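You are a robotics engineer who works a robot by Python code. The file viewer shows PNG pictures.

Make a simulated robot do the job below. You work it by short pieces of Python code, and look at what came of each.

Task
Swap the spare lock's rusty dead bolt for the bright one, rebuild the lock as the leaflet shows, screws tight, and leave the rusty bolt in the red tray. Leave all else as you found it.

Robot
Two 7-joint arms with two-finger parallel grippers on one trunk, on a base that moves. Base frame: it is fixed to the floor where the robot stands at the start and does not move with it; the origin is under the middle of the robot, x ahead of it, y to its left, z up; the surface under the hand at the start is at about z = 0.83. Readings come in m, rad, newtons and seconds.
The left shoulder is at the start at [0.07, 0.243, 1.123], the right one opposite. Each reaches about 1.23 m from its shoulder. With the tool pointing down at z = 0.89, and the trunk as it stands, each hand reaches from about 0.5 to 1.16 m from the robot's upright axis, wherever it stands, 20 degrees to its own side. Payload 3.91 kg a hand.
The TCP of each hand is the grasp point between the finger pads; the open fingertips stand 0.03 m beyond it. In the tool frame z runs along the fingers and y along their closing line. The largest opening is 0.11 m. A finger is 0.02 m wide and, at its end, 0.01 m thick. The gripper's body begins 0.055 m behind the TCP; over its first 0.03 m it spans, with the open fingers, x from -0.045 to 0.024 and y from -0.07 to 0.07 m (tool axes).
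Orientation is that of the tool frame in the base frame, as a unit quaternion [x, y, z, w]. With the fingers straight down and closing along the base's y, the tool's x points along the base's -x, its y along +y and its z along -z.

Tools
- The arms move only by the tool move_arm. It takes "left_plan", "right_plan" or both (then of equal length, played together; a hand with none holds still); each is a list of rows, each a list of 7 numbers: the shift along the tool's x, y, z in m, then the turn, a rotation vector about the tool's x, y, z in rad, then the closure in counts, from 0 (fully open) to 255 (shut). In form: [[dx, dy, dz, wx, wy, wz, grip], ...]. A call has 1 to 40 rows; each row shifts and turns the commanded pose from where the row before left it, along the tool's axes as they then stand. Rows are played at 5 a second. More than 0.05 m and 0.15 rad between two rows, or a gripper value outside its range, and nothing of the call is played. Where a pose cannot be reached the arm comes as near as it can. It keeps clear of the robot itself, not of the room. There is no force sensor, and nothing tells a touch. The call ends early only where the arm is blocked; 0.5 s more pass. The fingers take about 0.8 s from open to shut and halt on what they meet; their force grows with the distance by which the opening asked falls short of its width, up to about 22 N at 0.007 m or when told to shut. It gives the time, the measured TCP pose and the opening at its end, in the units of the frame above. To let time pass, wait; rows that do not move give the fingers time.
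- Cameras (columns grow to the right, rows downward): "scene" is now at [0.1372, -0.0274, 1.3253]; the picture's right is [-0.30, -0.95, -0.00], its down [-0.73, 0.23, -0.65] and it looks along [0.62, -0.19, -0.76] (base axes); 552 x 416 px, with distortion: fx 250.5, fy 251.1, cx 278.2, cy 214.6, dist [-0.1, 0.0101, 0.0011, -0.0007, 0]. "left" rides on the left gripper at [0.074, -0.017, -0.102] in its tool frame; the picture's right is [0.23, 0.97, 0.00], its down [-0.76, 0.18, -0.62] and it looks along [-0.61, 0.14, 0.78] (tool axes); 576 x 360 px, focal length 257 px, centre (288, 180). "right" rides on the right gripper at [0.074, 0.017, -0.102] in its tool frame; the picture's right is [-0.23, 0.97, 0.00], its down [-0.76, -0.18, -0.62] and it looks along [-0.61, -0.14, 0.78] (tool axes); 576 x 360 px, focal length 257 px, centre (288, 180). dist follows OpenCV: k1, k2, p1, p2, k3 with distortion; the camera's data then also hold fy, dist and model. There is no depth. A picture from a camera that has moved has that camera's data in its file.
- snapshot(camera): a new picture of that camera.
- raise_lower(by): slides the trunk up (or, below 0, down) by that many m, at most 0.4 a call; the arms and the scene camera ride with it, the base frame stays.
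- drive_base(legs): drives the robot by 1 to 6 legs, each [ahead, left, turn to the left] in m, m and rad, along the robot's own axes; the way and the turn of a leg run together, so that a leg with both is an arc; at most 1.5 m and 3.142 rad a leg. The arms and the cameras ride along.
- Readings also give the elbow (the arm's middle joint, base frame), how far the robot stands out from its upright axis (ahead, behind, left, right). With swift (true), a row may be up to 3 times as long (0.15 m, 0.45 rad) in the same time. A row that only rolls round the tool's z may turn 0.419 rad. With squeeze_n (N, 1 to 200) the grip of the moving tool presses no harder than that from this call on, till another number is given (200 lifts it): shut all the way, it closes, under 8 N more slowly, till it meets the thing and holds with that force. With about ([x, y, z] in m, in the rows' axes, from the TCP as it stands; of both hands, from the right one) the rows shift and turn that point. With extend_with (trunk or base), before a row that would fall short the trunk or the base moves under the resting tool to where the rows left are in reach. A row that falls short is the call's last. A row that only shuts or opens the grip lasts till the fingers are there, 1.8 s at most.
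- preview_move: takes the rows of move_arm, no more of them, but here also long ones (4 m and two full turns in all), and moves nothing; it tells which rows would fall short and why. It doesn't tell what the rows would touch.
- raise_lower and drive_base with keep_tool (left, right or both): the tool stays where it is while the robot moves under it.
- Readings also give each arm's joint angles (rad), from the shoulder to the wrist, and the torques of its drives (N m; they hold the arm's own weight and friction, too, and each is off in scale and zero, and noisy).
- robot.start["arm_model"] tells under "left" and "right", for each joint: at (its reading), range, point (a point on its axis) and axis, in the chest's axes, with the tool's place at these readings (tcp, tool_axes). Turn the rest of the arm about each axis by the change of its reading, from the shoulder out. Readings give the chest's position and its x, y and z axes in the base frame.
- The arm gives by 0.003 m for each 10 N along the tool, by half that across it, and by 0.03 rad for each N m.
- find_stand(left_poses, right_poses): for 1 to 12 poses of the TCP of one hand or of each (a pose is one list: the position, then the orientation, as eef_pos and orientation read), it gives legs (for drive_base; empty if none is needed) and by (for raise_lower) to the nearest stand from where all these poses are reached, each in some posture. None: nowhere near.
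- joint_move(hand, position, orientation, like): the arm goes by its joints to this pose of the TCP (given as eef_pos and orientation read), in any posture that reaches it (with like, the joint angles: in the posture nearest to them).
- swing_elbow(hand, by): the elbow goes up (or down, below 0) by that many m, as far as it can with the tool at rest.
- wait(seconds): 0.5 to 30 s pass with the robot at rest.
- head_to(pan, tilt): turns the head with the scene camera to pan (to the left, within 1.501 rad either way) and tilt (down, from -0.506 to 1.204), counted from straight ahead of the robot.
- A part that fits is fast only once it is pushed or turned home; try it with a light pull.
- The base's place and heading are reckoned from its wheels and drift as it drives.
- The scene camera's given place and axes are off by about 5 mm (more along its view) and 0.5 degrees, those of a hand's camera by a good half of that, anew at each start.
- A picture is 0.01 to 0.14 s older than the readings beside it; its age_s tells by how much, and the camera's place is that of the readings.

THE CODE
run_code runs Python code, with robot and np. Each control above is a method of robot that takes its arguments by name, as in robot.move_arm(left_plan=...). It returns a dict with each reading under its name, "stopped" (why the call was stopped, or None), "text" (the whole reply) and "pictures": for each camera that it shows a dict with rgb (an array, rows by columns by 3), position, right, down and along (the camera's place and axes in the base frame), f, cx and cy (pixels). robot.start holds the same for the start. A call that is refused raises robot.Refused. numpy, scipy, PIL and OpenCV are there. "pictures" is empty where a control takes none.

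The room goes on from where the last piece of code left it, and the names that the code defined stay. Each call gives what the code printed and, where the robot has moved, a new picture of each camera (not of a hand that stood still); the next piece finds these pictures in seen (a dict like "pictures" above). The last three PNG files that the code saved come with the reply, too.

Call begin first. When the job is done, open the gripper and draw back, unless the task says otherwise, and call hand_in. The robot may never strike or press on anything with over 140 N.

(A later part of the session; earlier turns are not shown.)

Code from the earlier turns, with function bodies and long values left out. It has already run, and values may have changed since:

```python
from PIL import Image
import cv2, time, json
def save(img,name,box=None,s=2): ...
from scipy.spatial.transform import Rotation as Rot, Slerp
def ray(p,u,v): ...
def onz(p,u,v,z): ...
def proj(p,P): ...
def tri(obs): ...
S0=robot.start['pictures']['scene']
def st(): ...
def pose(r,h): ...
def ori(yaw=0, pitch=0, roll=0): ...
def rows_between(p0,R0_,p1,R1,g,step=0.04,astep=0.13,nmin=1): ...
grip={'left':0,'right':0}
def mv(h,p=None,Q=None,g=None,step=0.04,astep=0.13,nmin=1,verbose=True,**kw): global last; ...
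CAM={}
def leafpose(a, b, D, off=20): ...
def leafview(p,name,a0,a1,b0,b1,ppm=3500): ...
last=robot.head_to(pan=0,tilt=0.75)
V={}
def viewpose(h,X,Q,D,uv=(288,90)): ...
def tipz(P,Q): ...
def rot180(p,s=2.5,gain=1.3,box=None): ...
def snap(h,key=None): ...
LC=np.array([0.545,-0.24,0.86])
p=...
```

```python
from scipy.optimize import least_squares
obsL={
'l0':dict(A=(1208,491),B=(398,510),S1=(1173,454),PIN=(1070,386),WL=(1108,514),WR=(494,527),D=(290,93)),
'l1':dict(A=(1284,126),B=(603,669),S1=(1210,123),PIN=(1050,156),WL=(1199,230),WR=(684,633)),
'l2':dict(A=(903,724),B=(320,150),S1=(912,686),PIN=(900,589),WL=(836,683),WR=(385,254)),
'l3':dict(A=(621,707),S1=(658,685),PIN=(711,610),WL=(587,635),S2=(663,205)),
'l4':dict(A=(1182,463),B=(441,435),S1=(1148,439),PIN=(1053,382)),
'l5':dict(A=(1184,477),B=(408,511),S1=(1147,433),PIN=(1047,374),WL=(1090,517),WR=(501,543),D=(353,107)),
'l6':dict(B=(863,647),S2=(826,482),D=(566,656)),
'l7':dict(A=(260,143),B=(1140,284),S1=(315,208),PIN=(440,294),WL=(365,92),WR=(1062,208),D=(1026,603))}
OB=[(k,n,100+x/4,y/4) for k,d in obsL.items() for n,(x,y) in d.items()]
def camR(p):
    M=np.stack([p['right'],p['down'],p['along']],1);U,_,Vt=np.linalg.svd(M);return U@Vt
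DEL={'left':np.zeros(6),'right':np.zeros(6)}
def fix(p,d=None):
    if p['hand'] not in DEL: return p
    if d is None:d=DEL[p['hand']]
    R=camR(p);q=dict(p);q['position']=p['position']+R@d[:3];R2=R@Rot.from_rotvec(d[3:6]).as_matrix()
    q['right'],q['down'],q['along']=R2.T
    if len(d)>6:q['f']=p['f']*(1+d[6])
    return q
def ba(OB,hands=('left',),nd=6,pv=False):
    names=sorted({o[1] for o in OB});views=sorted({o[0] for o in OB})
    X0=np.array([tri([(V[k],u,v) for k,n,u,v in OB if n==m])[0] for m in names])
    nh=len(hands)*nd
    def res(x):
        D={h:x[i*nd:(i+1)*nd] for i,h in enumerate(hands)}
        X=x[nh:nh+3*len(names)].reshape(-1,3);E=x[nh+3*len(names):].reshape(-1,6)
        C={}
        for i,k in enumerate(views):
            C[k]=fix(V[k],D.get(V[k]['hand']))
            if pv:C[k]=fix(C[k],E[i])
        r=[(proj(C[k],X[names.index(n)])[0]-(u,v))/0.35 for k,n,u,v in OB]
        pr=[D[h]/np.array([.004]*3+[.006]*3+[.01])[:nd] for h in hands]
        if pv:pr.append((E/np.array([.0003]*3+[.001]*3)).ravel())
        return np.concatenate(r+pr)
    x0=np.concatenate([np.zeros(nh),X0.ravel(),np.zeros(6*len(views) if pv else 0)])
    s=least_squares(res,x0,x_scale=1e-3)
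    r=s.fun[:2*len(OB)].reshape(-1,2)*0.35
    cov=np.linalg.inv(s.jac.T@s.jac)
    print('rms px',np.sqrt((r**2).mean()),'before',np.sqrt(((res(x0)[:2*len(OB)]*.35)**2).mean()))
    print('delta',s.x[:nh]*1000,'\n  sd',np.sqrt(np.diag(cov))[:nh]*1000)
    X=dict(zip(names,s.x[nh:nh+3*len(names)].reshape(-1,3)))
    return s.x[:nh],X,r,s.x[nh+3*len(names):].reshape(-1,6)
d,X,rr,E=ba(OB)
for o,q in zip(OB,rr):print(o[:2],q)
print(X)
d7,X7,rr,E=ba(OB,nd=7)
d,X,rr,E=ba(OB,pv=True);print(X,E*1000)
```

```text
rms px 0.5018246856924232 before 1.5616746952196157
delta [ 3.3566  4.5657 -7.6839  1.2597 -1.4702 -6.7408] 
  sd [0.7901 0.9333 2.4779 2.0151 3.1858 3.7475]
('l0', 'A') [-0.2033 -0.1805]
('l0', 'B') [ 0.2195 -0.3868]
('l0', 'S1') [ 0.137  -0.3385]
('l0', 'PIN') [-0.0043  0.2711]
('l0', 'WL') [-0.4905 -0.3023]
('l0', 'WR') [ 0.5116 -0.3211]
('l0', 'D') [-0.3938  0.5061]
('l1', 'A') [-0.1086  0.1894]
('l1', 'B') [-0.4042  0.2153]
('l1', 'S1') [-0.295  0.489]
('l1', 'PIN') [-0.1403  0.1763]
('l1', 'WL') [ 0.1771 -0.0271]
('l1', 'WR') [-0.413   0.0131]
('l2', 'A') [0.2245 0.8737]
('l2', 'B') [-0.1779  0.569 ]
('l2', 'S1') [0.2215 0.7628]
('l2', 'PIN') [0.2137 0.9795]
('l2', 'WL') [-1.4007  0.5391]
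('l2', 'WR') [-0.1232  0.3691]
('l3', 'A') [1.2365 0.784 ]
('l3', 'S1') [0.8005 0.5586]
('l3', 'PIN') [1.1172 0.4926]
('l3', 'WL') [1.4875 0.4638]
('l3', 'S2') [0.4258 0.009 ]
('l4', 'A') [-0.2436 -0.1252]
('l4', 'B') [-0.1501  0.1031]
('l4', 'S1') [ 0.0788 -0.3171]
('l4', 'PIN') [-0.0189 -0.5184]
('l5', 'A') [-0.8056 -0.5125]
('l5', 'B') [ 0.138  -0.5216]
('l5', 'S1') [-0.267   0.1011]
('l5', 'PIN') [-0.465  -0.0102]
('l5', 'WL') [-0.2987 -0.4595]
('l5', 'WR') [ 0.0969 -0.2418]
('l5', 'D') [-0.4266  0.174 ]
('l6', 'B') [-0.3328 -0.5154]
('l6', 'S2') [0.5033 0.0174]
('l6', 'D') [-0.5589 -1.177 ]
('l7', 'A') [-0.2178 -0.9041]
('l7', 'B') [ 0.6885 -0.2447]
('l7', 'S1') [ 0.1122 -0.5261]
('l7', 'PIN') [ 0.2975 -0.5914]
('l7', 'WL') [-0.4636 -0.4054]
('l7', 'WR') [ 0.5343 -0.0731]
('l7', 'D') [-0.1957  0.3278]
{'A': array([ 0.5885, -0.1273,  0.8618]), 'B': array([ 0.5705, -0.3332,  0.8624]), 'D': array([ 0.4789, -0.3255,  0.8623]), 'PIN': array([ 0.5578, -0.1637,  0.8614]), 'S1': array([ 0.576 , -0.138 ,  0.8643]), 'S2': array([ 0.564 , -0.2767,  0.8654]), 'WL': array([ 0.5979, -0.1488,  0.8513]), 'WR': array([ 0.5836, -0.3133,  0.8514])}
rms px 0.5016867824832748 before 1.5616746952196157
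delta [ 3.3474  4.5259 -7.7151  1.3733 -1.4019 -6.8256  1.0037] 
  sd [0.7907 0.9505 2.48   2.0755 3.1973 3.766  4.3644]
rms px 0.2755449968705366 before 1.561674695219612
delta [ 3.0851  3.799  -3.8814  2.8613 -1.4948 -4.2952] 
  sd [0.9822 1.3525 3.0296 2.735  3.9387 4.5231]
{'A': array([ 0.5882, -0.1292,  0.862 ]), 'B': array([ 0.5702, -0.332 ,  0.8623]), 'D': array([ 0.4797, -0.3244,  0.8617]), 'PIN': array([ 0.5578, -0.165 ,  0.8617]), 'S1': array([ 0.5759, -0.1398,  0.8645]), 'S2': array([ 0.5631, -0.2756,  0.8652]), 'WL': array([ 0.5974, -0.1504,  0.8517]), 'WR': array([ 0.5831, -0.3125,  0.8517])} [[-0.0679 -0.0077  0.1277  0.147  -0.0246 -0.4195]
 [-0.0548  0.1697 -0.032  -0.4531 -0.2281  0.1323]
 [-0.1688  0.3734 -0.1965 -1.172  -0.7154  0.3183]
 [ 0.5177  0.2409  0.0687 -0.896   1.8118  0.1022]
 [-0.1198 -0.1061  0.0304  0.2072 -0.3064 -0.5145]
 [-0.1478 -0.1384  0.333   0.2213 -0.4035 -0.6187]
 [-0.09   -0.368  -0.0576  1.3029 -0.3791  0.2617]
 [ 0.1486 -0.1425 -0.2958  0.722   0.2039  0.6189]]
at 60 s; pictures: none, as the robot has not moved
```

```python
Q=ori(-5,0)
mv('left',[0.54,-0.24,1.0],ori(-100,0))
mv('left',[0.535,-0.235,0.985],Q)
T=[snap('left')]
steps=[(0,0,0),(0,0,0),(0,1,0),(0,1,0),(0,-1,0),(0,-1,0),(0,4,0),(0,-4,0),(1,0,0),(1,0,0),(-1,0,0),(-1,0,0),(0,.3,0),(0,.3,0),(0,.3,0),(0,-.9,0)]
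for s_ in steps:
    last=robot.move_arm(left_plan=[[s_[0]/1000,s_[1]/1000,s_[2]/1000,0,0,0,0]])
    T.append(snap('left'))
def ortho(p,c,z,w,h,ppm,yaw=0):
    # top view, robot's side at the bottom
    a,b=np.meshgrid((np.arange(int(w*ppm))+.5)/ppm-w/2,(np.arange(int(h*ppm))+.5)/ppm-h/2)
    ex=np.array([np.cos(yaw),np.sin(yaw),0]);ey=np.array([-np.sin(yaw),np.cos(yaw),0])
    X=np.array([c[0],c[1],z])-a.reshape(-1,1)*ey-b.reshape(-1,1)*ex
    uv=(proj(p,X)-0.5).astype(np.float32).reshape(a.shape+(2,))
    return cv2.remap(p['rgb'],uv[...,0],uv[...,1],cv2.INTER_CUBIC)
def shift(i0,i1):
    g0=cv2.GaussianBlur(cv2.cvtColor(i0,cv2.COLOR_RGB2GRAY).astype(np.float32),(0,0),2);g1=cv2.GaussianBlur(cv2.cvtColor(i1,cv2.COLOR_RGB2GRAY).astype(np.float32),(0,0),2)
    W=np.eye(2,3,dtype=np.float32)
    cc,W=cv2.findTransformECC(g0,g1,W,cv2.MOTION_TRANSLATION,(3,100,1e-7),None,1)
    return W[:,2]
ref=ortho(T[0],(0.565,-0.16),0.862,0.07,0.06,3000)
cum=np.zeros(3)
for s_,t in zip(steps,T[1:]):
    q=dict(T[0]);q['rgb']=t['rgb']
    sh=shift(ref,ortho(q,(0.565,-0.16),0.862,0.07,0.06,3000))/3
    sh2=shift(ref,ortho(t,(0.565,-0.16),0.862,0.07,0.06,3000))/3
    cum+=Q.apply(s_)
    print('cmd',cum.round(2),'read',((t['tcp']-T[0]['tcp'])*1000).round(1),'img',sh[::-1].round(2),'resid with readings',sh2[::-1].round(2),'rot',np.round(Rot.from_matrix(camR(t)@camR(T[0]).T).as_rotvec()*1000,1))
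Image.fromarray(ref).save('a.png')
```

```text
left at [ 0.5391 -0.2402  0.9993] err mm [-0.9 -0.2 -0.7] rot err [-0.0878 -0.0737 -0.0659] open 0.1101 elbow [0.4531, 0.257, 1.1739] t 63.0
left at [ 0.536  -0.2347  0.9868] err mm [1.  0.3 1.8] rot err [ 0.453  -0.1345  0.1852] open 0.1101 elbow [0.449, 0.2622, 1.145] t 66.0
cmd [0. 0. 0.] read [ 0.   0.  -0.5] img [-0.13 -0.15] resid with readings [0.1  0.15] rot [-0.3  0.1 -1.8]
cmd [0. 0. 0.] read [ 0.   0.  -0.5] img [-0.13 -0.19] resid with readings [0.07 0.15] rot [-0.3  0.1 -2.2]
cmd [0.09 1.   0.  ] read [-0.3  0.2 -0.7] img [-0.09  0.41] resid with readings [0.29 2.09] rot [-0.2 -0.7 -2. ]
cmd [0.17 1.99 0.  ] read [0.  1.8 0. ] img [0.26 1.2 ] resid with readings [-0.36 -0.33] rot [-1.3 -0.2 -2.5]
cmd [0.09 1.   0.  ] read [-0.4  0.  -1.2] img [-0.1   0.49] resid with readings [-0.07  0.57] rot [-2.  -1.8 -3.2]
cmd [0. 0. 0.] read [ 1.7 -0.1 -1.9] img [-0.26 -0.18] resid with readings [0.33 1.52] rot [ 0.3 -1.4 -3.5]
cmd [0.35 3.98 0.  ] read [ 0.7  4.  -0.3] img [-0.22  2.58] resid with readings [0.31 0.8 ] rot [-0.8  1.6 -1. ]
cmd [0. 0. 0.] read [-1.   0.3 -1.2] img [ 0.08 -0.4 ] resid with readings [0.41 2.2 ] rot [ 0.2 -1.5 -1.8]
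cmd [-1.    0.09  0.  ] read [-0.4  0.1 -1.9] img [-0.87 -0.32] resid with readings [0.19 1.31] rot [ 0.5 -0.9 -2.1]
cmd [-1.99  0.17  0.  ] read [-1.6 -0.1  0. ] img [-1.36 -0.06] resid with readings [1.53 0.36] rot [-0.6  0.2 -1.3]
cmd [-1.    0.09  0.  ] read [-1.6  0.   0. ] img [-1.39 -0.01] resid with readings [1.52 0.33] rot [-0.7  0.2 -1.3]
cmd [0. 0. 0.] read [0.2 0.7 0.1] img [-0.09 -0.23] resid with readings [-0.87  0.46] rot [-1.3 -1.3 -3.3]
cmd [0.03 0.3  0.  ] read [0.2 0.7 0.1] img [-0.11 -0.24] resid with readings [-0.89  0.44] rot [-1.3 -1.3 -3.3]
cmd [0.05 0.6  0.  ] read [0.2 0.7 0.1] img [-0.11 -0.23] resid with readings [-0.93  0.44] rot [-1.3 -1.4 -3.4]
cmd [0.08 0.9  0.  ] read [-0.2  0.3 -1.4] img [-0.14  0.34] resid with readings [-0.09  0.88] rot [-0.9 -1.  -1.7]
cmd [ 0. -0.  0.] read [ 0.2  0.  -1. ] img [ 0.09 -0.15] resid with readings [0.8  1.57] rot [-0.5 -0.8 -1.1]
at 73 s; pictures: scene, left, a.png
```

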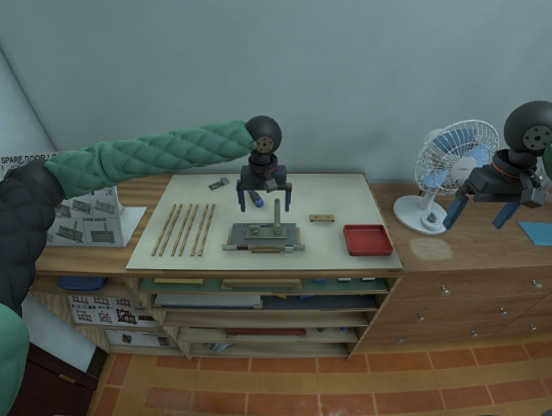

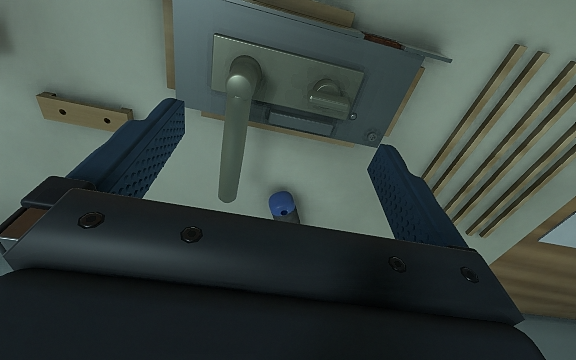

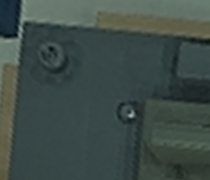

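```python
t0=time.time()
def toolof(p):
    h=p['hand'];Qm=Rot.from_matrix(camR(p))*CAM[h][1].inv()
    return p['position']-Qm.apply(CAM[h][0]),Qm
# refine the nominal camera mount from many readings
Rs=Rot.concatenate([Rot.from_quat(t['quat']).inv()*Rot.from_matrix(camR(t)) for t in T+[V['l%d'%i] for i in range(3,8)]])
cs=[Rot.from_quat(t['quat']).inv().apply(t['position']-t['tcp']) for t in T+[V['l%d'%i] for i in range(3,8)]]
CAM['left']=(np.mean(cs,0),Rs.mean());print(CAM['left'][0],np.std(cs,0))
cum=np.vstack([np.zeros(3),np.cumsum(Q.apply(np.array(steps,float)),0)])/1000
CMD={'left':[np.mean([t['tcp']-c for t,c in zip(T,cum)],0),Rot.concatenate([toolof(t)[1] for t in T]).mean()],'right':list(pose(last,'right'))}
LOG={'left':[],'right':[]}
def play(h,rows,**kw):
    global last
    out=None
    while rows:
        ch=rows[:40];rows=rows[40:]
        last=robot.move_arm(**{h+'_plan':ch},**kw)
        P,Q=CMD[h]
        for q in ch:
            P=P+Q.apply(q[:3]);Q=Q*Rot.from_rotvec(q[3:6])
        CMD[h]=[P,Q];grip[h]=ch[-1][6]
        if last['stopped']:
            print('STOP',last['stopped']);CMD[h]=list(pose(last,h));break
    return last
def err(h):
    p1,Q1=pose(last,h);P,Q=CMD[h]
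    return (p1-P)*1000,(Q1*Q.inv()).as_rotvec()*1000
def rep(h):
    e,a=err(h)
    print(h,'cmd',CMD[h][0].round(4),'err mm',e.round(1),'mrad',a.round(0),'open %.4f'%last[h+'_opening'],'elb',np.round(last[h+'_elbow'],2),'j7 %.2f'%last[h+'_joint angles'][6],'t',last['time'])
def mv(h,p=None,Q=None,g=None,step=0.04,astep=0.13,nmin=1,verbose=True,settle=0,**kw):
    p0,Q0=CMD[h]
    p=p0 if p is None else np.array(p,float)
    if Q is None:Q=Q0
    if g is None:g=grip[h]
    rv=(Q0.inv()*Q).as_rotvec()
    rows=rows_between(p0,Q0,p,Q,g,step,astep,nmin)+[[0,0,0,0,0,0,g]]*settle
    play(h,rows,**kw)
    LOG[h].append((CMD[h][0].copy(),CMD[h][1],*err(h)))
    if verbose:rep(h)
    return last
def snap(h,key=None):
    p=robot.snapshot(camera=h)['pictures'][h];p['hand']=h
    if h in('left','right'):
        p['tcp']=np.array(last[h+'_eef_pos']);p['quat']=np.array(last[h+'_orientation']);p['cmd']=(CMD[h][0].copy(),CMD[h][1]);p['open']=last[h+'_opening']
    if key is not None: V[key]=p
    return p
rng=np.random.default_rng(1)
CALL=[]
for yaw in [-5,30,70,40,-30,-70,-110,-150,-190,-130,-50,-10]:
    for j in range(2):
        Q=ori(yaw+rng.uniform(-8,8),rng.uniform(-15,20),rng.uniform(-12,12))
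        D=rng.uniform(0.23,0.33)
        X=np.array([0.555,-0.27,0.86])
        P=viewpose('left',X,Q,D,(288+rng.uniform(-60,60),rng.uniform(70,120)))
        P[2]+=max(0,0.955-tipz(P,Q))
        pv=robot.preview_move(left_plan=rows_between(*CMD['left'],P,Q,0))['text']
        if not pv.startswith('every'): print('skip',pv);continue
        mv('left',P,Q,settle=1)
        key='cl%d'%len(CALL);snap('left',key);CALL.append(key)
print(time.time()-t0)
```

```text
[ 0.0731 -0.0173 -0.1031] [0.0008 0.0009 0.0007]
left cmd [ 0.4612 -0.2136  1.035 ] err mm [ 0.2 -0.1 -1.3] mrad [-6.  3.  1.] open 0.1101 elb [0.42 0.32 1.16] j7 1.57 t 74.0
left cmd [ 0.556  -0.2991  0.9865] err mm [-0.8  1.  -0.8] mrad [-5.  2.  2.] open 0.1101 elb [0.48 0.2  1.14] j7 1.50 t 75.5
left cmd [ 0.481  -0.2499  1.0007] err mm [-0.3 -0.6 -2.1] mrad [-0. -2.  5.] open 0.1101 elb [0.45 0.25 1.15] j7 2.15 t 77.1
left cmd [ 0.5443 -0.297   0.9925] err mm [0.1 0.7 0.3] mrad [-5.  5.  4.] open 0.1101 elb [0.47 0.19 1.13] j7 1.93 t 78.1
left cmd [ 0.5134 -0.3258  0.9874] err mm [ 0.  -0.8  0.4] mrad [-4. -3.  6.] open 0.1101 elb [0.49 0.15 1.17] j7 2.98 t 80.2
left cmd [ 0.5846 -0.2952  1.0405] err mm [0.8 1.6 0.8] mrad [-6.  1.  4.] open 0.1101 elb [0.47 0.22 1.15] j7 2.62 t 81.6
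left cmd [ 0.5447 -0.2972  0.9867] err mm [-0.2  0.1 -0.7] mrad [-5. -2.  3.] open 0.1101 elb [0.48 0.2  1.15] j7 2.11 t 83.4
left cmd [ 0.5628 -0.3046  1.0154] err mm [ 0.8 -1.4  1.1] mrad [-4.  0.  4.] open 0.1101 elb [0.48 0.18 1.16] j7 2.18 t 84.5
left cmd [ 0.4872 -0.2004  1.0214] err mm [-0.   1.2 -0.5] mrad [ 2. -1.  3.] open 0.1101 elb [0.43 0.31 1.19] j7 1.01 t 87.3
left cmd [ 0.5219 -0.3508  1.0392] err mm [ 0.7 -1.7  0.7] mrad [-6.  1.  1.] open 0.1101 elb [0.5  0.11 1.26] j7 0.97 t 88.8
left cmd [ 0.5104 -0.3227  1.0337] err mm [ 0.2  1.  -0.1] mrad [ 2. -3.  0.] open 0.1101 elb [0.5  0.14 1.25] j7 0.34 t 90.5
left cmd [ 0.5499 -0.1967  1.0556] err mm [1.  0.4 1. ] mrad [-2.  5. 10.] open 0.1101 elb [0.42 0.32 1.24] j7 0.19 t 92.1
left cmd [ 0.5331 -0.2479  0.9875] err mm [-1.   1.6 -0.5] mrad [-2.  4.  3.] open 0.1101 elb [0.46 0.25 1.22] j7 -0.28 t 93.8
left cmd [ 0.5263 -0.2297  0.9922] err mm [ 0.2 -0.3 -0.4] mrad [-2. -2.  8.] open 0.1101 elb [0.42 0.32 1.18] j7 -0.36 t 95.0
left cmd [ 0.533  -0.2791  0.9948] err mm [-1.2  1.   0.3] mrad [0. 3. 3.] open 0.1101 elb [0.47 0.22 1.24] j7 -0.87 t 97.1
left cmd [ 0.5617 -0.299   0.9889] err mm [-1.2  0.8  0.6] mrad [-5.  5.  5.] open 0.1101 elb [0.49 0.18 1.24] j7 -1.00 t 98.3
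left cmd [ 0.6014 -0.2661  1.0382] err mm [-0.6  1.4  0.5] mrad [-7.  2.  5.] open 0.1101 elb [0.47 0.21 1.25] j7 -2.05 t 100.1
left cmd [ 0.5772 -0.2466  1.0057] err mm [-0.7 -0.5 -0.8] mrad [-1.  4.  5.] open 0.1101 elb [0.45 0.26 1.21] j7 -1.85 t 101.3
left cmd [ 0.5878 -0.2791  0.9923] err mm [-0.2 -0.2  0.3] mrad [-8. -1.  5.] open 0.1101 elb [0.49 0.18 1.25] j7 -0.67 t 103.8
left cmd [ 0.5333 -0.2737  1.0128] err mm [ 0.4  1.  -2.3] mrad [0. 2. 7.] open 0.1101 elb [0.48 0.19 1.27] j7 -0.62 t 104.9
left cmd [ 0.5144 -0.2403  1.0007] err mm [-0.7  0.9 -0.2] mrad [-4.  5.  7.] open 0.1101 elb [0.44 0.29 1.21] j7 0.80 t 107.7
left cmd [ 0.5773 -0.2504  0.9997] err mm [0.8 1.2 0.3] mrad [-2.  3.  3.] open 0.1101 elb [0.47 0.23 1.22] j7 0.42 t 109.3
left cmd [ 0.4707 -0.3124  1.0167] err mm [1.5 0.1 1. ] mrad [-3.  3.  7.] open 0.1101 elb [0.49 0.16 1.26] j7 1.76 t 111.6
left cmd [ 0.5436 -0.2076  1.013 ] err mm [ 0.7 -0.6  1.3] mrad [-7. -2.  3.] open 0.1101 elb [0.42 0.32 1.21] j7 1.31 t 113.0
34.814663887023926
at 113 s; pictures: scene, left
```

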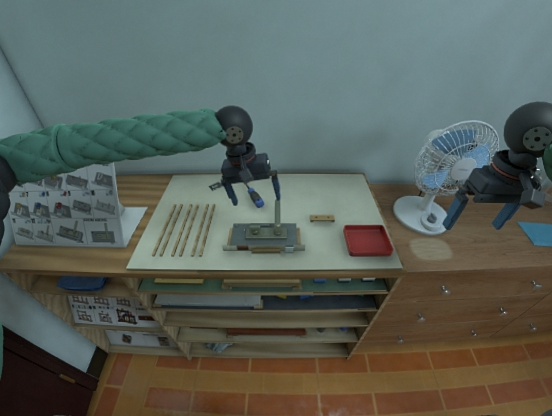

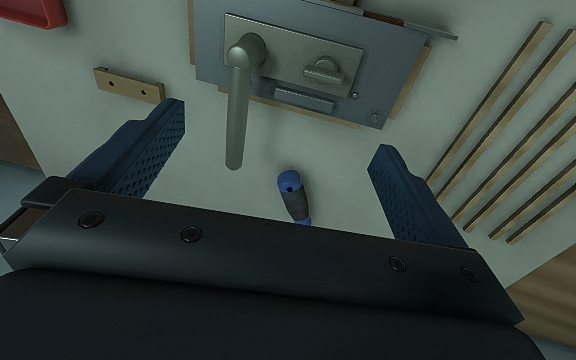

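```python
def stats(keys):
    a=np.array([np.r_[(toolof(V[k])[0]-V[k]['cmd'][0]),(V[k]['tcp']-V[k]['cmd'][0]),(toolof(V[k])[1]*V[k]['cmd'][1].inv()).as_rotvec(),(Rot.from_quat(V[k]['quat'])*V[k]['cmd'][1].inv()).as_rotvec()] for k in keys])*1000
    print(a.mean(0).round(2));print(a.std(0).round(2));print(np.corrcoef(a.T).round(1))
stats(CALL)
mv('left',[0.58,0.03,1.03],ori(-5,0))
mv('right',[0.5,-0.45,1.08],ori(-5,0))
print(last['text'])
```

```text
[ 0.73  0.28  0.03  0.03  0.32 -0.05 -2.73  1.84  3.58 -3.24  1.35  4.41]
[0.71 0.92 0.81 0.71 0.91 0.92 2.48 2.72 2.57 2.86 2.76 2.34]
[[ 1.  -0.3 -0.2  0.3 -0.4 -0.2  0.1 -0.1  0.1  0.1 -0.2 -0. ]
 [-0.3  1.   0.5 -0.3  0.4  0.3  0.1  0.2  0.2 -0.1  0.3  0.1]
 [-0.2  0.5  1.   0.3 -0.1  0.7 -0.2 -0.2  0.2 -0.3 -0.1  0.2]
 [ 0.3 -0.3  0.3  1.  -0.3  0.3 -0.2 -0.2  0.2 -0.1 -0.2  0.1]
 [-0.4  0.4 -0.1 -0.3  1.  -0.1  0.3  0.4 -0.   0.3  0.4 -0. ]
 [-0.2  0.3  0.7  0.3 -0.1  1.  -0.4 -0.   0.1 -0.4  0.1  0. ]
 [ 0.1  0.1 -0.2 -0.2  0.3 -0.4  1.   0.2  0.   0.9  0.1  0.2]
 [-0.1  0.2 -0.2 -0.2  0.4 -0.   0.2  1.  -0.   0.2  0.8 -0.1]
 [ 0.1  0.2  0.2  0.2 -0.   0.1  0.  -0.   1.  -0.1  0.3  0.8]
 [ 0.1 -0.1 -0.3 -0.1  0.3 -0.4  0.9  0.2 -0.1  1.  -0.   0.1]
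 [-0.2  0.3 -0.1 -0.2  0.4  0.1  0.1  0.8  0.3 -0.   1.   0.2]
 [-0.   0.1  0.2  0.1 -0.   0.   0.2 -0.1  0.8  0.1  0.2  1. ]]
left cmd [0.58 0.03 1.03] err mm [-1.1  0.3  0.2] mrad [-2.  6.  3.] open 0.1101 elb [0.3  0.45 1.23] j7 0.99 t 115.5
right cmd [ 0.5  -0.45  1.08] err mm [-1.9  1.1  1.8] mrad [-0. -2.  1.] open 0.1098 elb [ 0.25 -0.88  1.17] j7 1.23 t 117.6
time: 117.6
left_eef_pos: [0.5787, 0.0312, 1.0305]
left_orientation: [0.042, 0.999, -0.001, -0.003]
left_opening: 0.1101
left_joint angles: [1.625, 1.065, -1.623, 2.053, 1.588, -1.548, 0.998]
left_joint torques: [34.45, -1.15, 23.29, 3.51, 0.05, -0.12, -1.06]
left_elbow: [0.3018, 0.4589, 1.2319]
right_eef_pos: [0.4981, -0.4489, 1.0818]
right_orientation: [0.043, 0.999, 0.0, 0.001]
right_opening: 0.1098
right_joint angles: [1.384, 0.867, -1.23, 2.129, 1.562, -1.799, 1.23]
right_joint torques: [27.02, 1.77, 15.99, 2.69, -0.01, 0.12, -0.25]
right_elbow: [0.2535, -0.8764, 1.1656]
right joints allow a turn about the tool's z of: [1.745, -4.189]
trunk travel left (down, up): [-0.667, 0.273]
robot x, y, heading: [-0.1298, -0.2028, -0.096]
stands out: [0.738, 0.27, 0.781, 0.721]
chest position: [-0.1176, -0.2046, 1.2194]
chest axes: [[0.9955, -0.0939, -0.0088], [0.0939, 0.9956, -0.0004], [0.0088, -0.0004, 1.0]]
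head pan, tilt: [0.0, 0.752]
at 118 s; pictures: scene, right, left
```

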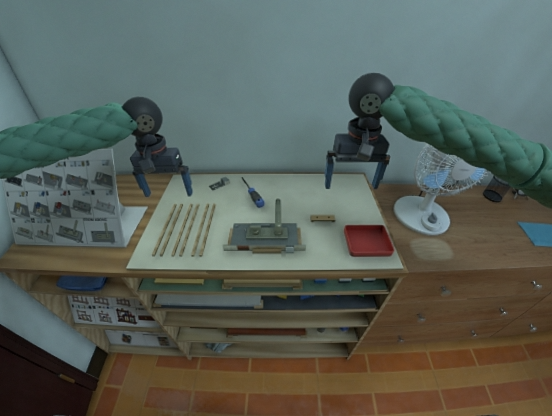

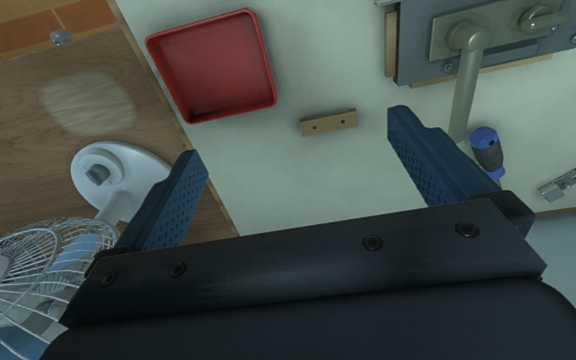

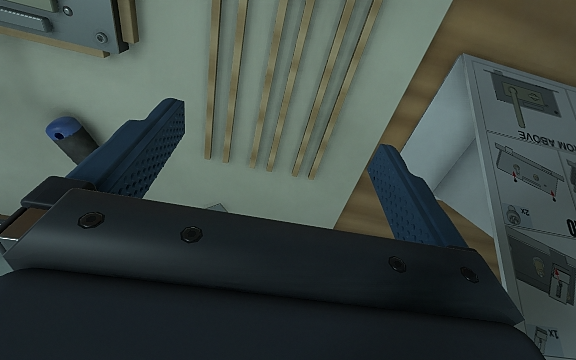

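```python
s=seen['scene'];rr_=seen['right']
print('fan base',onz(s,422,215,0.84),onz(rr_,122,182,0.84),'cage',tri([(S0,535,70),(s,492,150)]),tri([(s,457,160),(rr_,2,265)]))
mv('right',[0.54,-0.28,1.03],ori(-5,0))
CALR=[]
for yaw in [-5,-40,-80,-45,20,60,100,140,175,120,50,0]:
    for j in range(2):
        Q=ori(yaw+rng.uniform(-8,8),rng.uniform(-15,20),rng.uniform(-12,12))
        D=rng.uniform(0.23,0.32)
        X=np.array([0.55,-0.25,0.86])
        P=viewpose('right',X,Q,D,(288+rng.uniform(-60,60),rng.uniform(70,120)))
        P[2]+=max(0,0.955-tipz(P,Q))
        pv=robot.preview_move(right_plan=rows_between(*CMD['right'],P,Q,0))['text']
        if not pv.startswith('every'): print('skip',pv);continue
        mv('right',P,Q,settle=1)
        key='cr%d'%len(CALR);snap('right',key);CALR.append(key)
        if last['right_elbow'][0]>0.45 and last['right_elbow'][1]<-0.72: raise SystemExit
stats(CALR)
```

```text
fan base [ 0.5893 -0.7836  0.84  ] [ 0.6039 -0.785   0.84  ] cage (array([ 0.5292, -0.8325,  1.1483]), [np.float64(0.013013270244264054), np.float64(0.01301327024426395)]) (array([ 0.5638, -0.7827,  1.055 ]), [np.float64(0.02383115554740481), np.float64(0.023831155547404774)])
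right cmd [ 0.54 -0.28  1.03] err mm [-1.7  2.2  0.2] mrad [-0. -2.  1.] open 0.1098 elb [ 0.36 -0.74  1.13] j7 1.40 t 119.5
right cmd [ 0.5015 -0.23    1.0367] err mm [-1.6  1.   0.5] mrad [-2.  1.  2.] open 0.1098 elb [ 0.4  -0.71  1.18] j7 1.60 t 120.7
right cmd [ 0.5224 -0.1768  1.031 ] err mm [-1.9  2.9  0.9] mrad [-4. -3.  1.] open 0.1098 elb [ 0.42 -0.65  1.19] j7 1.42 t 122.0
right cmd [ 0.5517 -0.185   1.0309] err mm [-2.3  1.4  0.1] mrad [-3. -0. -1.] open 0.1098 elb [ 0.42 -0.65  1.18] j7 2.17 t 124.4
right cmd [ 0.5229 -0.2052  0.9868] err mm [-2.8  0.5  1.8] mrad [-1. -4.  3.] open 0.1098 elb [ 0.41 -0.68  1.17] j7 2.14 t 125.6
right cmd [ 0.5161 -0.1929  0.9931] err mm [-3.8  2.6  1. ] mrad [-2. -3. -3.] open 0.1098 elb [ 0.43 -0.63  1.23] j7 3.01 t 127.8
right cmd [ 0.5268 -0.2259  1.0194] err mm [-1.7  3.   1. ] mrad [-2.  2.  1.] open 0.1098 elb [ 0.4  -0.69  1.19] j7 2.80 t 129.3
right cmd [ 0.6049 -0.1782  1.0371] err mm [-1.7  1.1  2. ] mrad [-5.  1. -4.] open 0.1098 elb [ 0.44 -0.63  1.21] j7 2.02 t 131.1
right cmd [ 0.5022 -0.2808  1.0166] err mm [-0.4  1.4  1.8] mrad [-3. -1. -1.] open 0.1098 elb [ 0.34 -0.79  1.16] j7 2.00 t 132.6
right cmd [ 0.496  -0.2161  0.9989] err mm [-2.5  1.8  1.1] mrad [-3.  2.  5.] open 0.1098 elb [ 0.4  -0.69  1.21] j7 1.29 t 134.8
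right cmd [ 0.5494 -0.2829  1.0039] err mm [-1.4  1.9  1.5] mrad [-2.  2.  4.] open 0.1098 elb [ 0.37 -0.74  1.19] j7 1.02 t 136.4
right cmd [ 0.5683 -0.2953  0.9942] err mm [-2.1  1.6  2.2] mrad [-4. -2.  4.] open 0.1098 elb [ 0.35 -0.78  1.16] j7 0.07 t 138.5
right cmd [ 0.4961 -0.3194  1.0169] err mm [-1.7  1.4  1. ] mrad [-1. -8.  1.] open 0.1098 elb [ 0.3  -0.84  1.16] j7 0.40 t 139.5
right cmd [ 0.5095 -0.2589  1.0159] err mm [-2.2 -0.   2. ] mrad [-7.  1. -0.] open 0.1098 elb [ 0.39 -0.72  1.21] j7 -0.19 t 141.5
right cmd [ 0.4945 -0.264   1.0317] err mm [-1.4  2.2  1.9] mrad [-7. -0. -2.] open 0.1098 elb [ 0.36 -0.77  1.21] j7 -0.18 t 142.6
right cmd [ 0.5346 -0.2854  1.0108] err mm [-2.2  1.4  0.7] mrad [-4.  1.  4.] open 0.1098 elb [ 0.36 -0.76  1.22] j7 -0.92 t 144.2
right cmd [ 0.6346 -0.2252  1.0347] err mm [-2.1  1.7  1.1] mrad [2. 0. 2.] open 0.1098 elb [ 0.42 -0.67  1.2 ] j7 -1.44 t 145.7
right cmd [ 0.5355 -0.308   1.0185] err mm [-1.6  2.6  0.8] mrad [-9.  1. -3.] open 0.1098 elb [ 0.33 -0.81  1.19] j7 -1.67 t 147.3
right cmd [ 0.5244 -0.2167  1.0305] err mm [-0.8  1.   0.6] mrad [-4.  4. -5.] open 0.1098 elb [ 0.41 -0.69  1.24] j7 -1.48 t 148.7
right cmd [ 0.4891 -0.2898  0.9983] err mm [-2.1  0.9  1.6] mrad [-2.  2.  2.] open 0.1098 elb [ 0.32 -0.81  1.16] j7 -0.71 t 151.0
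right cmd [ 0.5234 -0.2618  1.0545] err mm [-3.   1.1  1.1] mrad [-0.  4. -3.] open 0.1098 elb [ 0.38 -0.74  1.21] j7 -0.63 t 152.1
right cmd [ 0.5525 -0.2357  1.0599] err mm [-3.3  1.9  1.8] mrad [-2.  2. -5.] open 0.1098 elb [ 0.41 -0.67  1.3 ] j7 0.41 t 154.6
right cmd [ 0.5301 -0.2322  1.0527] err mm [-2.4  0.7  1.1] mrad [-3. -2. -4.] open 0.1098 elb [ 0.4  -0.71  1.27] j7 0.65 t 155.6
right cmd [ 0.5419 -0.2282  0.9959] err mm [-3.8  2.3  1. ] mrad [-5. -3. -1.] open 0.1098 elb [ 0.4  -0.69  1.25] j7 1.35 t 157.4
right cmd [ 0.4745 -0.2451  1.0252] err mm [-0.4 -0.4  0.3] mrad [1. 2. 3.] open 0.1098 elb [ 0.39 -0.71  1.27] j7 1.53 t 158.5
[-2.13  1.49  2.4  -2.05  1.51  1.21 -1.96 -0.35  0.29 -3.11 -0.1  -0.11]
[0.93 0.81 0.81 0.87 0.85 0.56 2.48 3.75 3.35 2.43 2.71 3.02]
[[ 1.  -0.1 -0.1  0.4 -0.  -0.2  0.1 -0.2  0.3  0.1  0.   0.2]
 [-0.1  1.  -0.2  0.   0.1  0.1  0.5  0.1  0.4  0.2 -0.   0.4]
 [-0.1 -0.2  1.  -0.4  0.2  0.6 -0.2 -0.3 -0.1 -0.3 -0.3 -0.1]
 [ 0.4  0.  -0.4  1.  -0.3 -0.1 -0.   0.1  0.2 -0.   0.2  0.1]
 [-0.   0.1  0.2 -0.3  1.  -0.  -0.4  0.   0.  -0.3 -0.1 -0.1]
 [-0.2  0.1  0.6 -0.1 -0.   1.  -0.  -0.1 -0.2 -0.2 -0.1 -0.1]
 [ 0.1  0.5 -0.2 -0.  -0.4 -0.   1.  -0.2  0.4  0.8 -0.2  0.4]
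 [-0.2  0.1 -0.3  0.1  0.  -0.1 -0.2  1.  -0.2 -0.2  0.7 -0.1]
 [ 0.3  0.4 -0.1  0.2  0.  -0.2  0.4 -0.2  1.   0.4 -0.2  0.9]
 [ 0.1  0.2 -0.3 -0.  -0.3 -0.2  0.8 -0.2  0.4  1.  -0.   0.3]
 [ 0.  -0.  -0.3  0.2 -0.1 -0.1 -0.2  0.7 -0.2 -0.   1.  -0.1]
 [ 0.2  0.4 -0.1  0.1 -0.1 -0.1  0.4 -0.1  0.9  0.3 -0.1  1. ]]
at 158 s; pictures: scene, right
```

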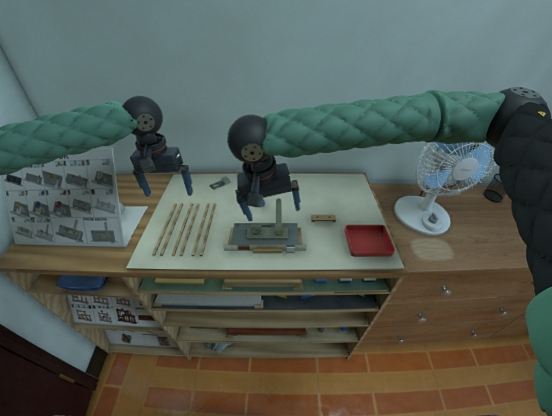

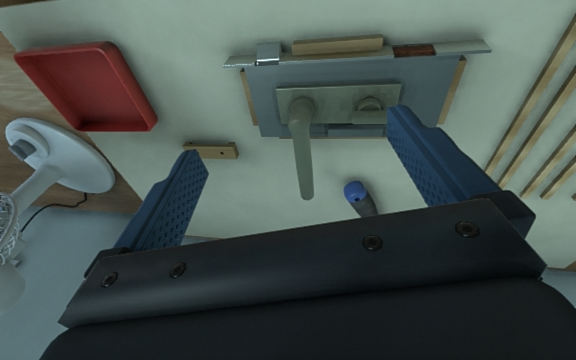

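```python
from scipy.ndimage import map_coordinates, gaussian_filter
KEYS={'left':CALL,'right':CALR}
# nominal mounts and CMD offsets
for h,ks in KEYS.items():
    Rs=Rot.concatenate([Rot.from_quat(V[k]['quat']).inv()*Rot.from_matrix(camR(V[k])) for k in ks]).mean()
    cs=np.mean([Rot.from_quat(V[k]['quat']).inv().apply(V[k]['position']-V[k]['tcp']) for k in ks],0)
    CAM[h]=(cs,Rs);print(h,cs,Rs.as_matrix().T)
    dR=Rot.concatenate([toolof(V[k])[1]*V[k]['cmd'][1].inv() for k in ks]+[Rot.from_quat(V[k]['quat'])*V[k]['cmd'][1].inv() for k in ks]).mean()
    dp=np.mean([V[k]['tcp']-dR.apply(V[k]['cmd'][0]) for k in ks],0)
    for k in ks: V[k]['cmd']=(dR.apply(V[k]['cmd'][0])+dp,dR*V[k]['cmd'][1])
    CMD[h]=[dR.apply(CMD[h][0])+dp,dR*CMD[h][1]]
    stats(ks)
MASK={}
m=np.zeros((360,576),np.uint8);cv2.fillPoly(m,[np.array([(0,360),(0,220),(20,187),(62,173),(126,115),(144,115),(162,94),(189,96),(189,136),(151,194),(388,231),(364,171),(378,140),(397,142),(413,172),(426,175),(470,243),(482,247),(529,320),(552,360)])],1);MASK['left']=m
m=np.zeros((360,576),np.uint8);cv2.fillPoly(m,[np.array([(36,360),(56,320),(96,248),(113,243),(150,182),(166,175),(182,147),(198,147),(211,175),(186,242),(423,205),(385,138),(385,104),(409,102),(425,123),(443,126),(503,187),(520,192),(539,214),(549,266),(576,290),(576,360)])],1);MASK['right']=m
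def edge_meas(p,cam,A,B,n=20,srch=3.0,mask=True,thr=2.0,pol=0):
    if 'g' not in p: p['g']=gaussian_filter(p['rgb'].astype(np.float32),(0.6,0.6,0))
    t=np.linspace(0,1,n)[:,None];X=A*(1-t)+B*t;uv=proj(cam,X)
    d=uv[-1]-uv[0];d/=np.linalg.norm(d);nn=np.array([-d[1],d[0]])
    s=np.arange(-srch-.5,srch+.51,0.25);out=[]
    for i,q in enumerate(uv):
        if not(srch+2<q[0]<574-srch and srch+2<q[1]<358-srch):continue
        if mask and MASK[p['hand']][int(q[1]),int(q[0])]:continue
        pts=q[None,None]+s[:,None,None]*nn+np.arange(-1.5,1.6,1)[None,:,None]*d-0.5
        prof=np.stack([map_coordinates(p['g'][...,c],[pts[...,1],pts[...,0]],order=1).mean(1) for c in range(3)],1)
        df=prof[4:]-prof[:-4]
        g=np.linalg.norm(df,axis=1) if pol==0 else np.maximum(pol*df.sum(1)/1.7,0)
        ss=s[2:-2];j=np.argmax(g)
        if j<2 or j>len(g)-3 or g[j]<thr:continue
        w=np.maximum(g[max(0,j-3):j+4]-0.5*g[j],0);o=(w*ss[max(0,j-3):j+4]).sum()/w.sum()
        out.append((t[i,0],*(q+o*nn),*nn))
    return np.array(out).reshape(-1,5)
def blob(p,uv,r=5):
    u,v=int(uv[0]),int(uv[1])
    if not(r+2<u<574-r and r+2<v<358-r) or MASK[p['hand']][v-r:v+r+1,u-r:u+r+1].any():return None
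    g=p['rgb'][v-r:v+r+1,u-r:u+r+1,0].astype(float);bg=np.median(g);lo=g.min()
    if lo>0.55*bg:return None
    w=np.clip((0.8*bg-g)/(0.8*bg-max(lo,0.35*bg)),0,1)
    from scipy.ndimage import label
    lb,_=label(w>0);j=np.unravel_index(np.argmin(g+3*np.hypot(*np.mgrid[-r:r+1,-r:r+1])),g.shape);w=w*(lb==lb[j])
    yy,xx=np.mgrid[v-r:v+r+1,u-r:u+r+1]+.5
    if w[0].any() or w[-1].any() or w[:,0].any() or w[:,-1].any():return None
    return np.array([(w*xx).sum(),(w*yy).sum()])/w.sum()
def best_tool(p):
    P1,Q1=toolof(p);Pc,Qc=p['cmd']
    return 0.5*Pc+0.25*P1+0.25*p['tcp'],Rot.concatenate([Qc,Q1,Rot.from_quat(p['quat'])]).mean(weights=[.3,.4,.3])
DEL['left']=d.copy()
def mkcam(p,P,Q,d=None):
    h=p['hand']
    if d is None:d=DEL[h]
    Rc=Q*CAM[h][1];q={'f':p['f'],'cx':p['cx'],'cy':p['cy'],'rgb':p['rgb'],'hand':h}
    q['position']=P+Q.apply(CAM[h][0])+Rc.apply(d[:3])
    q['right'],q['down'],q['along']=(Rc*Rot.from_rotvec(d[3:6])).as_matrix().T
    return q
def cam(p):
    if isinstance(p,str):p=V[p]
    return mkcam(p,*best_tool(p))
ims=[]
for k in CALL[:3]+CALL[14:17]+CALR[:3]+CALR[14:17]:
    ims.append(ortho(cam(k),(0.545,-0.295),0.855,0.4,0.15,1200,-0.088))
Image.fromarray(np.vstack([np.hstack(ims[i:i+3]) for i in range(0,12,3)])).save('a.png')
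```

```text
left [ 0.0731 -0.017  -0.1031] [[ 0.2271  0.9739 -0.    ]
 [-0.7616  0.1776 -0.6233]
 [-0.607   0.1416  0.782 ]]
[ 0.68 -0.09  0.11  0.   -0.   -0.    0.28  0.12  0.03 -0.28 -0.12 -0.03]
[0.74 0.91 0.82 0.71 0.9  0.92 2.27 2.6  2.59 2.86 2.76 2.34]
[[ 1.  -0.3 -0.2  0.4 -0.3 -0.2  0.1 -0.1  0.1  0.1 -0.2  0. ]
 [-0.3  1.   0.4 -0.3  0.4  0.2  0.   0.2  0.2 -0.1  0.2  0.2]
 [-0.2  0.4  1.   0.3 -0.2  0.7 -0.2 -0.2  0.3 -0.3 -0.   0.2]
 [ 0.4 -0.3  0.3  1.  -0.3  0.3 -0.  -0.2  0.3 -0.  -0.2  0.2]
 [-0.3  0.4 -0.2 -0.3  1.  -0.2  0.3  0.4 -0.1  0.3  0.4 -0.1]
 [-0.2  0.2  0.7  0.3 -0.2  1.  -0.4  0.   0.2 -0.4  0.1  0.1]
 [ 0.1  0.  -0.2 -0.   0.3 -0.4  1.   0.2 -0.1  0.9  0.1  0.2]
 [-0.1  0.2 -0.2 -0.2  0.4  0.   0.2  1.  -0.   0.2  0.8 -0.1]
 [ 0.1  0.2  0.3  0.3 -0.1  0.2 -0.1 -0.   1.  -0.1  0.3  0.8]
 [ 0.1 -0.1 -0.3 -0.   0.3 -0.4  0.9  0.2 -0.1  1.  -0.   0.1]
 [-0.2  0.2 -0.  -0.2  0.4  0.1  0.1  0.8  0.3 -0.   1.   0.2]
 [ 0.   0.2  0.2  0.2 -0.1  0.1  0.2 -0.1  0.8  0.1  0.2  1. ]]
right [ 0.0733  0.017  -0.1035] [[-0.2276  0.9737  0.0005]
 [-0.7618 -0.1778 -0.623 ]
 [-0.6065 -0.1422  0.7823]]
[-0.21 -0.21  0.09 -0.   -0.    0.    0.15 -0.03 -0.01 -0.15  0.03  0.01]
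[0.85 0.81 0.84 0.87 0.85 0.55 2.21 2.64 3.21 2.43 2.71 3.02]
[[ 1.   0.  -0.3  0.5 -0.  -0.4 -0.1  0.2  0.2 -0.1  0.2  0.1]
 [ 0.   1.  -0.3  0.1  0.3  0.   0.4 -0.2  0.5  0.2 -0.1  0.5]
 [-0.3 -0.3  1.  -0.4  0.2  0.6 -0.3 -0.2 -0.2 -0.3 -0.2 -0.1]
 [ 0.5  0.1 -0.4  1.  -0.3 -0.2  0.   0.1  0.3 -0.   0.2  0.1]
 [-0.   0.3  0.2 -0.3  1.   0.  -0.2  0.   0.  -0.3 -0.2 -0. ]
 [-0.4  0.   0.6 -0.2  0.   1.  -0.2 -0.2 -0.2 -0.2 -0.1 -0.1]
 [-0.1  0.4 -0.3  0.  -0.2 -0.2  1.  -0.1  0.3  0.9 -0.   0.3]
 [ 0.2 -0.2 -0.2  0.1  0.  -0.2 -0.1  1.  -0.2 -0.1  0.9 -0.1]
 [ 0.2  0.5 -0.2  0.3  0.  -0.2  0.3 -0.2  1.   0.4 -0.2  0.9]
 [-0.1  0.2 -0.3 -0.  -0.3 -0.2  0.9 -0.1  0.4  1.  -0.   0.3]
 [ 0.2 -0.1 -0.2  0.2 -0.2 -0.1 -0.   0.9 -0.2 -0.   1.  -0.1]
 [ 0.1  0.5 -0.1  0.1 -0.  -0.1  0.3 -0.1  0.9  0.3 -0.1  1. ]]
at 158 s; pictures: a.png
```

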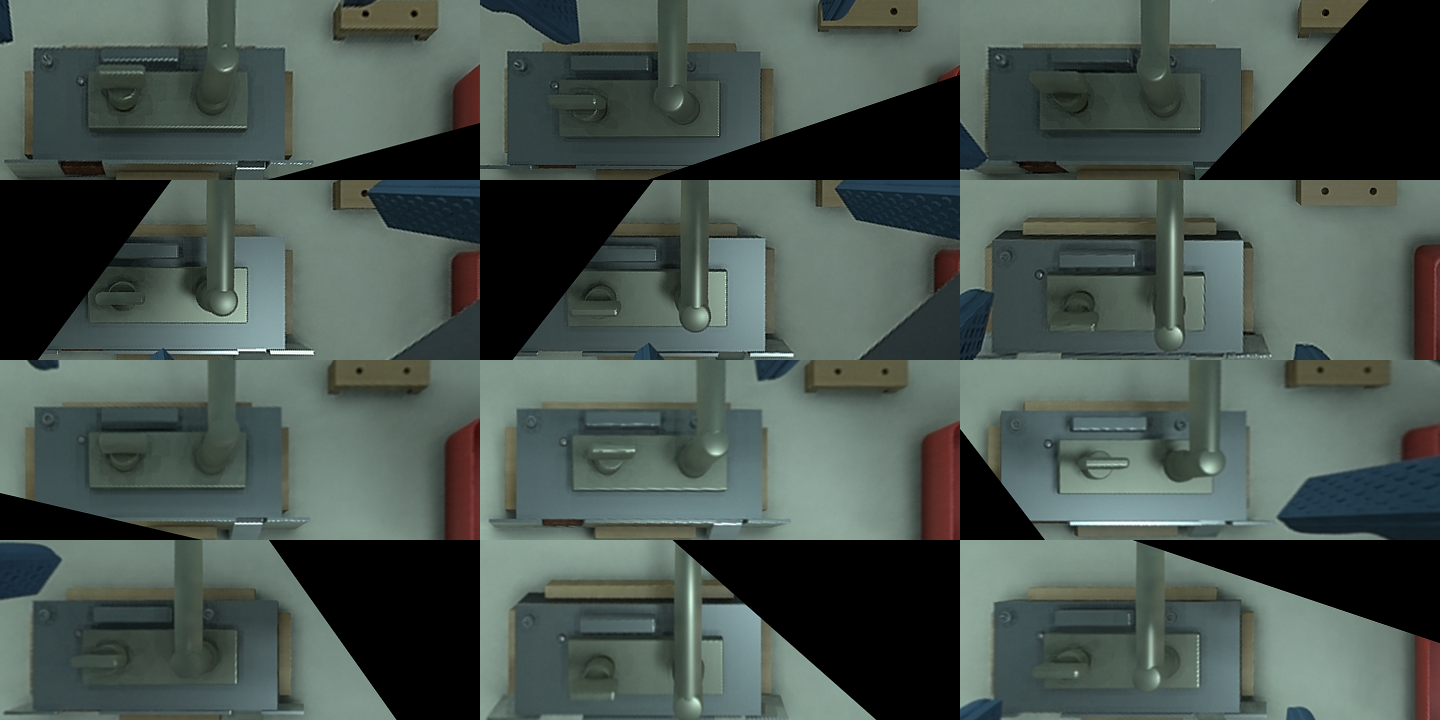

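```python
# model: x0,y0,psi,zc,Lc, wood u, wood z, H1(3), H2(3)
M=np.array([0.5882,-0.1292,-0.0885,0.862,0.2035,0.011,0.8517, 0.5938,-0.4076,0.8532,0.591,-0.4479,0.8522])
def LW(u,v,z,M_=None):
    m=M if M_ is None else M_
    c,s=np.cos(m[2]),np.sin(m[2]);return np.array([m[0]+c*u-s*v,m[1]+s*u+c*v,z])
def segs(m):
    L=m[4]
    return [(LW(0,-.003,m[3],m),LW(0,-.13,m[3],m)),(LW(0,-.17,m[3],m),LW(0,-L+.003,m[3],m)),(LW(-.003,0,m[3],m),LW(-.085,0,m[3],m)),(LW(-.003,-L,m[3],m),LW(-.085,-L,m[3],m))]
ALL=CALL+CALR
EV={k:np.zeros(6) for k in ALL}
BT={k:best_tool(V[k]) for k in ALL}
def vcam(k,d,e):
    P,Q=BT[k];return mkcam(V[k],P+e[:3],Rot.from_rotvec(e[3:])*Q,d)
def measure(srch):
    ME={}
    for k in ALL:
        c=vcam(k,DEL[V[k]['hand']],EV[k])
        ME[k]=([edge_meas(V[k],c,A,B,n=max(6,int(np.linalg.norm(A-B)/0.006)),srch=srch) for A,B in segs(M)],[blob(V[k],proj(c,M[7+3*i:10+3*i])[0],7) for i in range(2)])
    return ME
def vres(k,m,d,e,me):
    c=vcam(k,d,e);r=[]
    for (A,B),E in zip(segs(m),me[0]):
        if len(E):
            a,b=proj(c,np.array([A,B]));t=(b-a)/np.linalg.norm(b-a);r.append((E[:,1:3]-a)@np.array([-t[1],t[0]])/0.5)
    for i,b in enumerate(me[1]):
        if b is not None:r.append((b-proj(c,m[7+3*i:10+3*i])[0])/0.25)
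    return np.concatenate(r) if r else np.zeros(0)
def solve(ME,c=2.,it=5):
    global M
    nm=len(M);N=nm+12+6*len(ALL)
    for _ in range(it):
        H=np.zeros((N,N));g=np.zeros(N);allr=[]
        for i,k in enumerate(ALL):
            h=V[k]['hand'];o=nm+(0 if h=='left' else 6)
            idx=np.r_[0:nm,o:o+6,nm+12+6*i:nm+18+6*i]
            x=np.r_[M,DEL[h],EV[k]];f=lambda x:vres(k,x[:nm],x[nm:nm+6],x[nm+6:],ME[k])
            r=f(x);J=np.stack([(f(x+1e-6*np.eye(len(x))[j])-r)/1e-6 for j in range(len(x))],1)
            w=1/(1+(r/c)**2);H[np.ix_(idx,idx)]+=J.T@(J*w[:,None]);g[idx]+=J.T@(w*r);allr.append(r)
        x=np.r_[M*0,DEL['left'],DEL['right'],np.concatenate([EV[k] for k in ALL])]
        sd=np.r_[np.ones(nm),([.004]*3+[.006]*3)*2,([.0005]*3+[.0016]*3)*len(ALL)]
        H+=np.diag(1/sd**2);g+=x/sd**2
        dx=-np.linalg.solve(H,g);M=M+dx[:nm];DEL['left']=DEL['left']+dx[nm:nm+6];DEL['right']=DEL['right']+dx[nm+6:nm+12]
        for i,k in enumerate(ALL):EV[k]=EV[k]+dx[nm+12+6*i:nm+18+6*i]
    r=np.concatenate(allr);C=np.sqrt(np.diag(np.linalg.inv(H)))
    print('n',len(r),'median',np.median(abs(r)),'M',M,'\nL',DEL['left']*1000,'R',DEL['right']*1000,'\nsd',(C[:nm+12]*1000).round(2))
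t0=time.time()
for srch,c in [(6,6),(4,3),(2.5,1.5),(2,1)]:
    ME=measure(srch);solve(ME,c,4)
print([sum(b is not None for b in ME[k][1]) for k in ALL])
for h in KEYS:print(h,np.std([EV[k] for k in KEYS[h]],0)*1000,np.mean([EV[k] for k in KEYS[h]],0)*1000)
print(time.time()-t0)
```

```text
n 1908 median 0.6530592854896922 M [ 0.5881 -0.1302 -0.0937  0.8609  0.202   0.011   0.8517  0.6032 -0.4058  0.8449  0.5979 -0.4426  0.8472] 
L [0.3406 0.8257 2.045  2.9602 6.6654 2.2999] R [  3.2128  -5.1722  -0.4333  -7.2685 -13.1277  -1.901 ] 
sd [   0.29    0.31    1.99    0.47    0.44 1000.   1000.      1.08    1.67    1.82    0.93    1.29    1.31    0.43    0.52    0.72    1.33    1.72
    1.67    0.47    0.6     0.72    1.52    1.76    1.67]
n 2027 median 0.4735917258143975 M [ 0.5879 -0.1305 -0.093   0.8605  0.2015  0.011   0.8517  0.6004 -0.4037  0.8492  0.5966 -0.4428  0.8496] 
L [ 0.8043 -0.1899  2.8183  0.5406  5.2998 -0.1745] R [  3.6758  -4.7125   0.0794  -4.394  -15.0196  -3.3618] 
sd [   0.28    0.3     1.89    0.45    0.42 1000.   1000.      0.33    0.38    0.54    0.4     0.48    0.56    0.35    0.47    0.69    1.14    1.51
    1.53    0.37    0.5     0.7     1.14    1.49    1.54]
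n 2007 median 0.30497525497047856 M [ 0.5881 -0.1312 -0.0955  0.8603  0.2003  0.011   0.8517  0.5993 -0.4031  0.85    0.5958 -0.4427  0.8495] 
L [1.0155 0.0396 4.0636 3.0937 3.1811 2.6796] R [  2.089   -4.6695   1.1343  -3.2049 -12.0025   1.5597] 
sd [   0.28    0.3     1.91    0.46    0.42 1000.   1000.      0.32    0.36    0.51    0.4     0.47    0.56    0.35    0.48    0.7     1.19    1.53
    1.55    0.38    0.5     0.7     1.17    1.53    1.58]
n 1997 median 0.23725104728778607 M [ 0.5886 -0.1313 -0.0967  0.8602  0.2002  0.011   0.8517  0.5994 -0.4034  0.8499  0.5957 -0.4433  0.8496] 
L [ 1.8593  0.2901  3.198   3.1108 -0.118   2.8262] R [  1.2894  -3.4279   0.4817  -0.1359 -11.0098   3.4711] 
sd [   0.28    0.3     1.91    0.46    0.43 1000.   1000.      0.32    0.36    0.51    0.4     0.46    0.55    0.35    0.49    0.7     1.24    1.51
    1.55    0.39    0.52    0.72    1.2     1.53    1.57]
[1, 1, 1, 2, 0, 0, 1, 1, 0, 2, 1, 2, 1, 2, 0, 0, 0, 2, 1, 0, 2, 0, 0, 2, 1, 2, 2, 2, 2, 1, 1, 1, 2, 1, 0, 2, 0, 0, 0, 0, 0, 0, 0, 0, 1, 2, 2, 1]
left [0.6632 0.5206 0.3373 0.552  1.1234 0.6758] [-0.073   0.0258 -0.0053 -0.0322  0.17   -0.0019]
right [0.6943 0.3769 0.7236 0.8645 1.3965 0.6503] [ 0.073  -0.0258  0.0053 -0.028  -0.1652 -0.0046]
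8.147169589996338
at 158 s; pictures: none, as the robot has not moved
```

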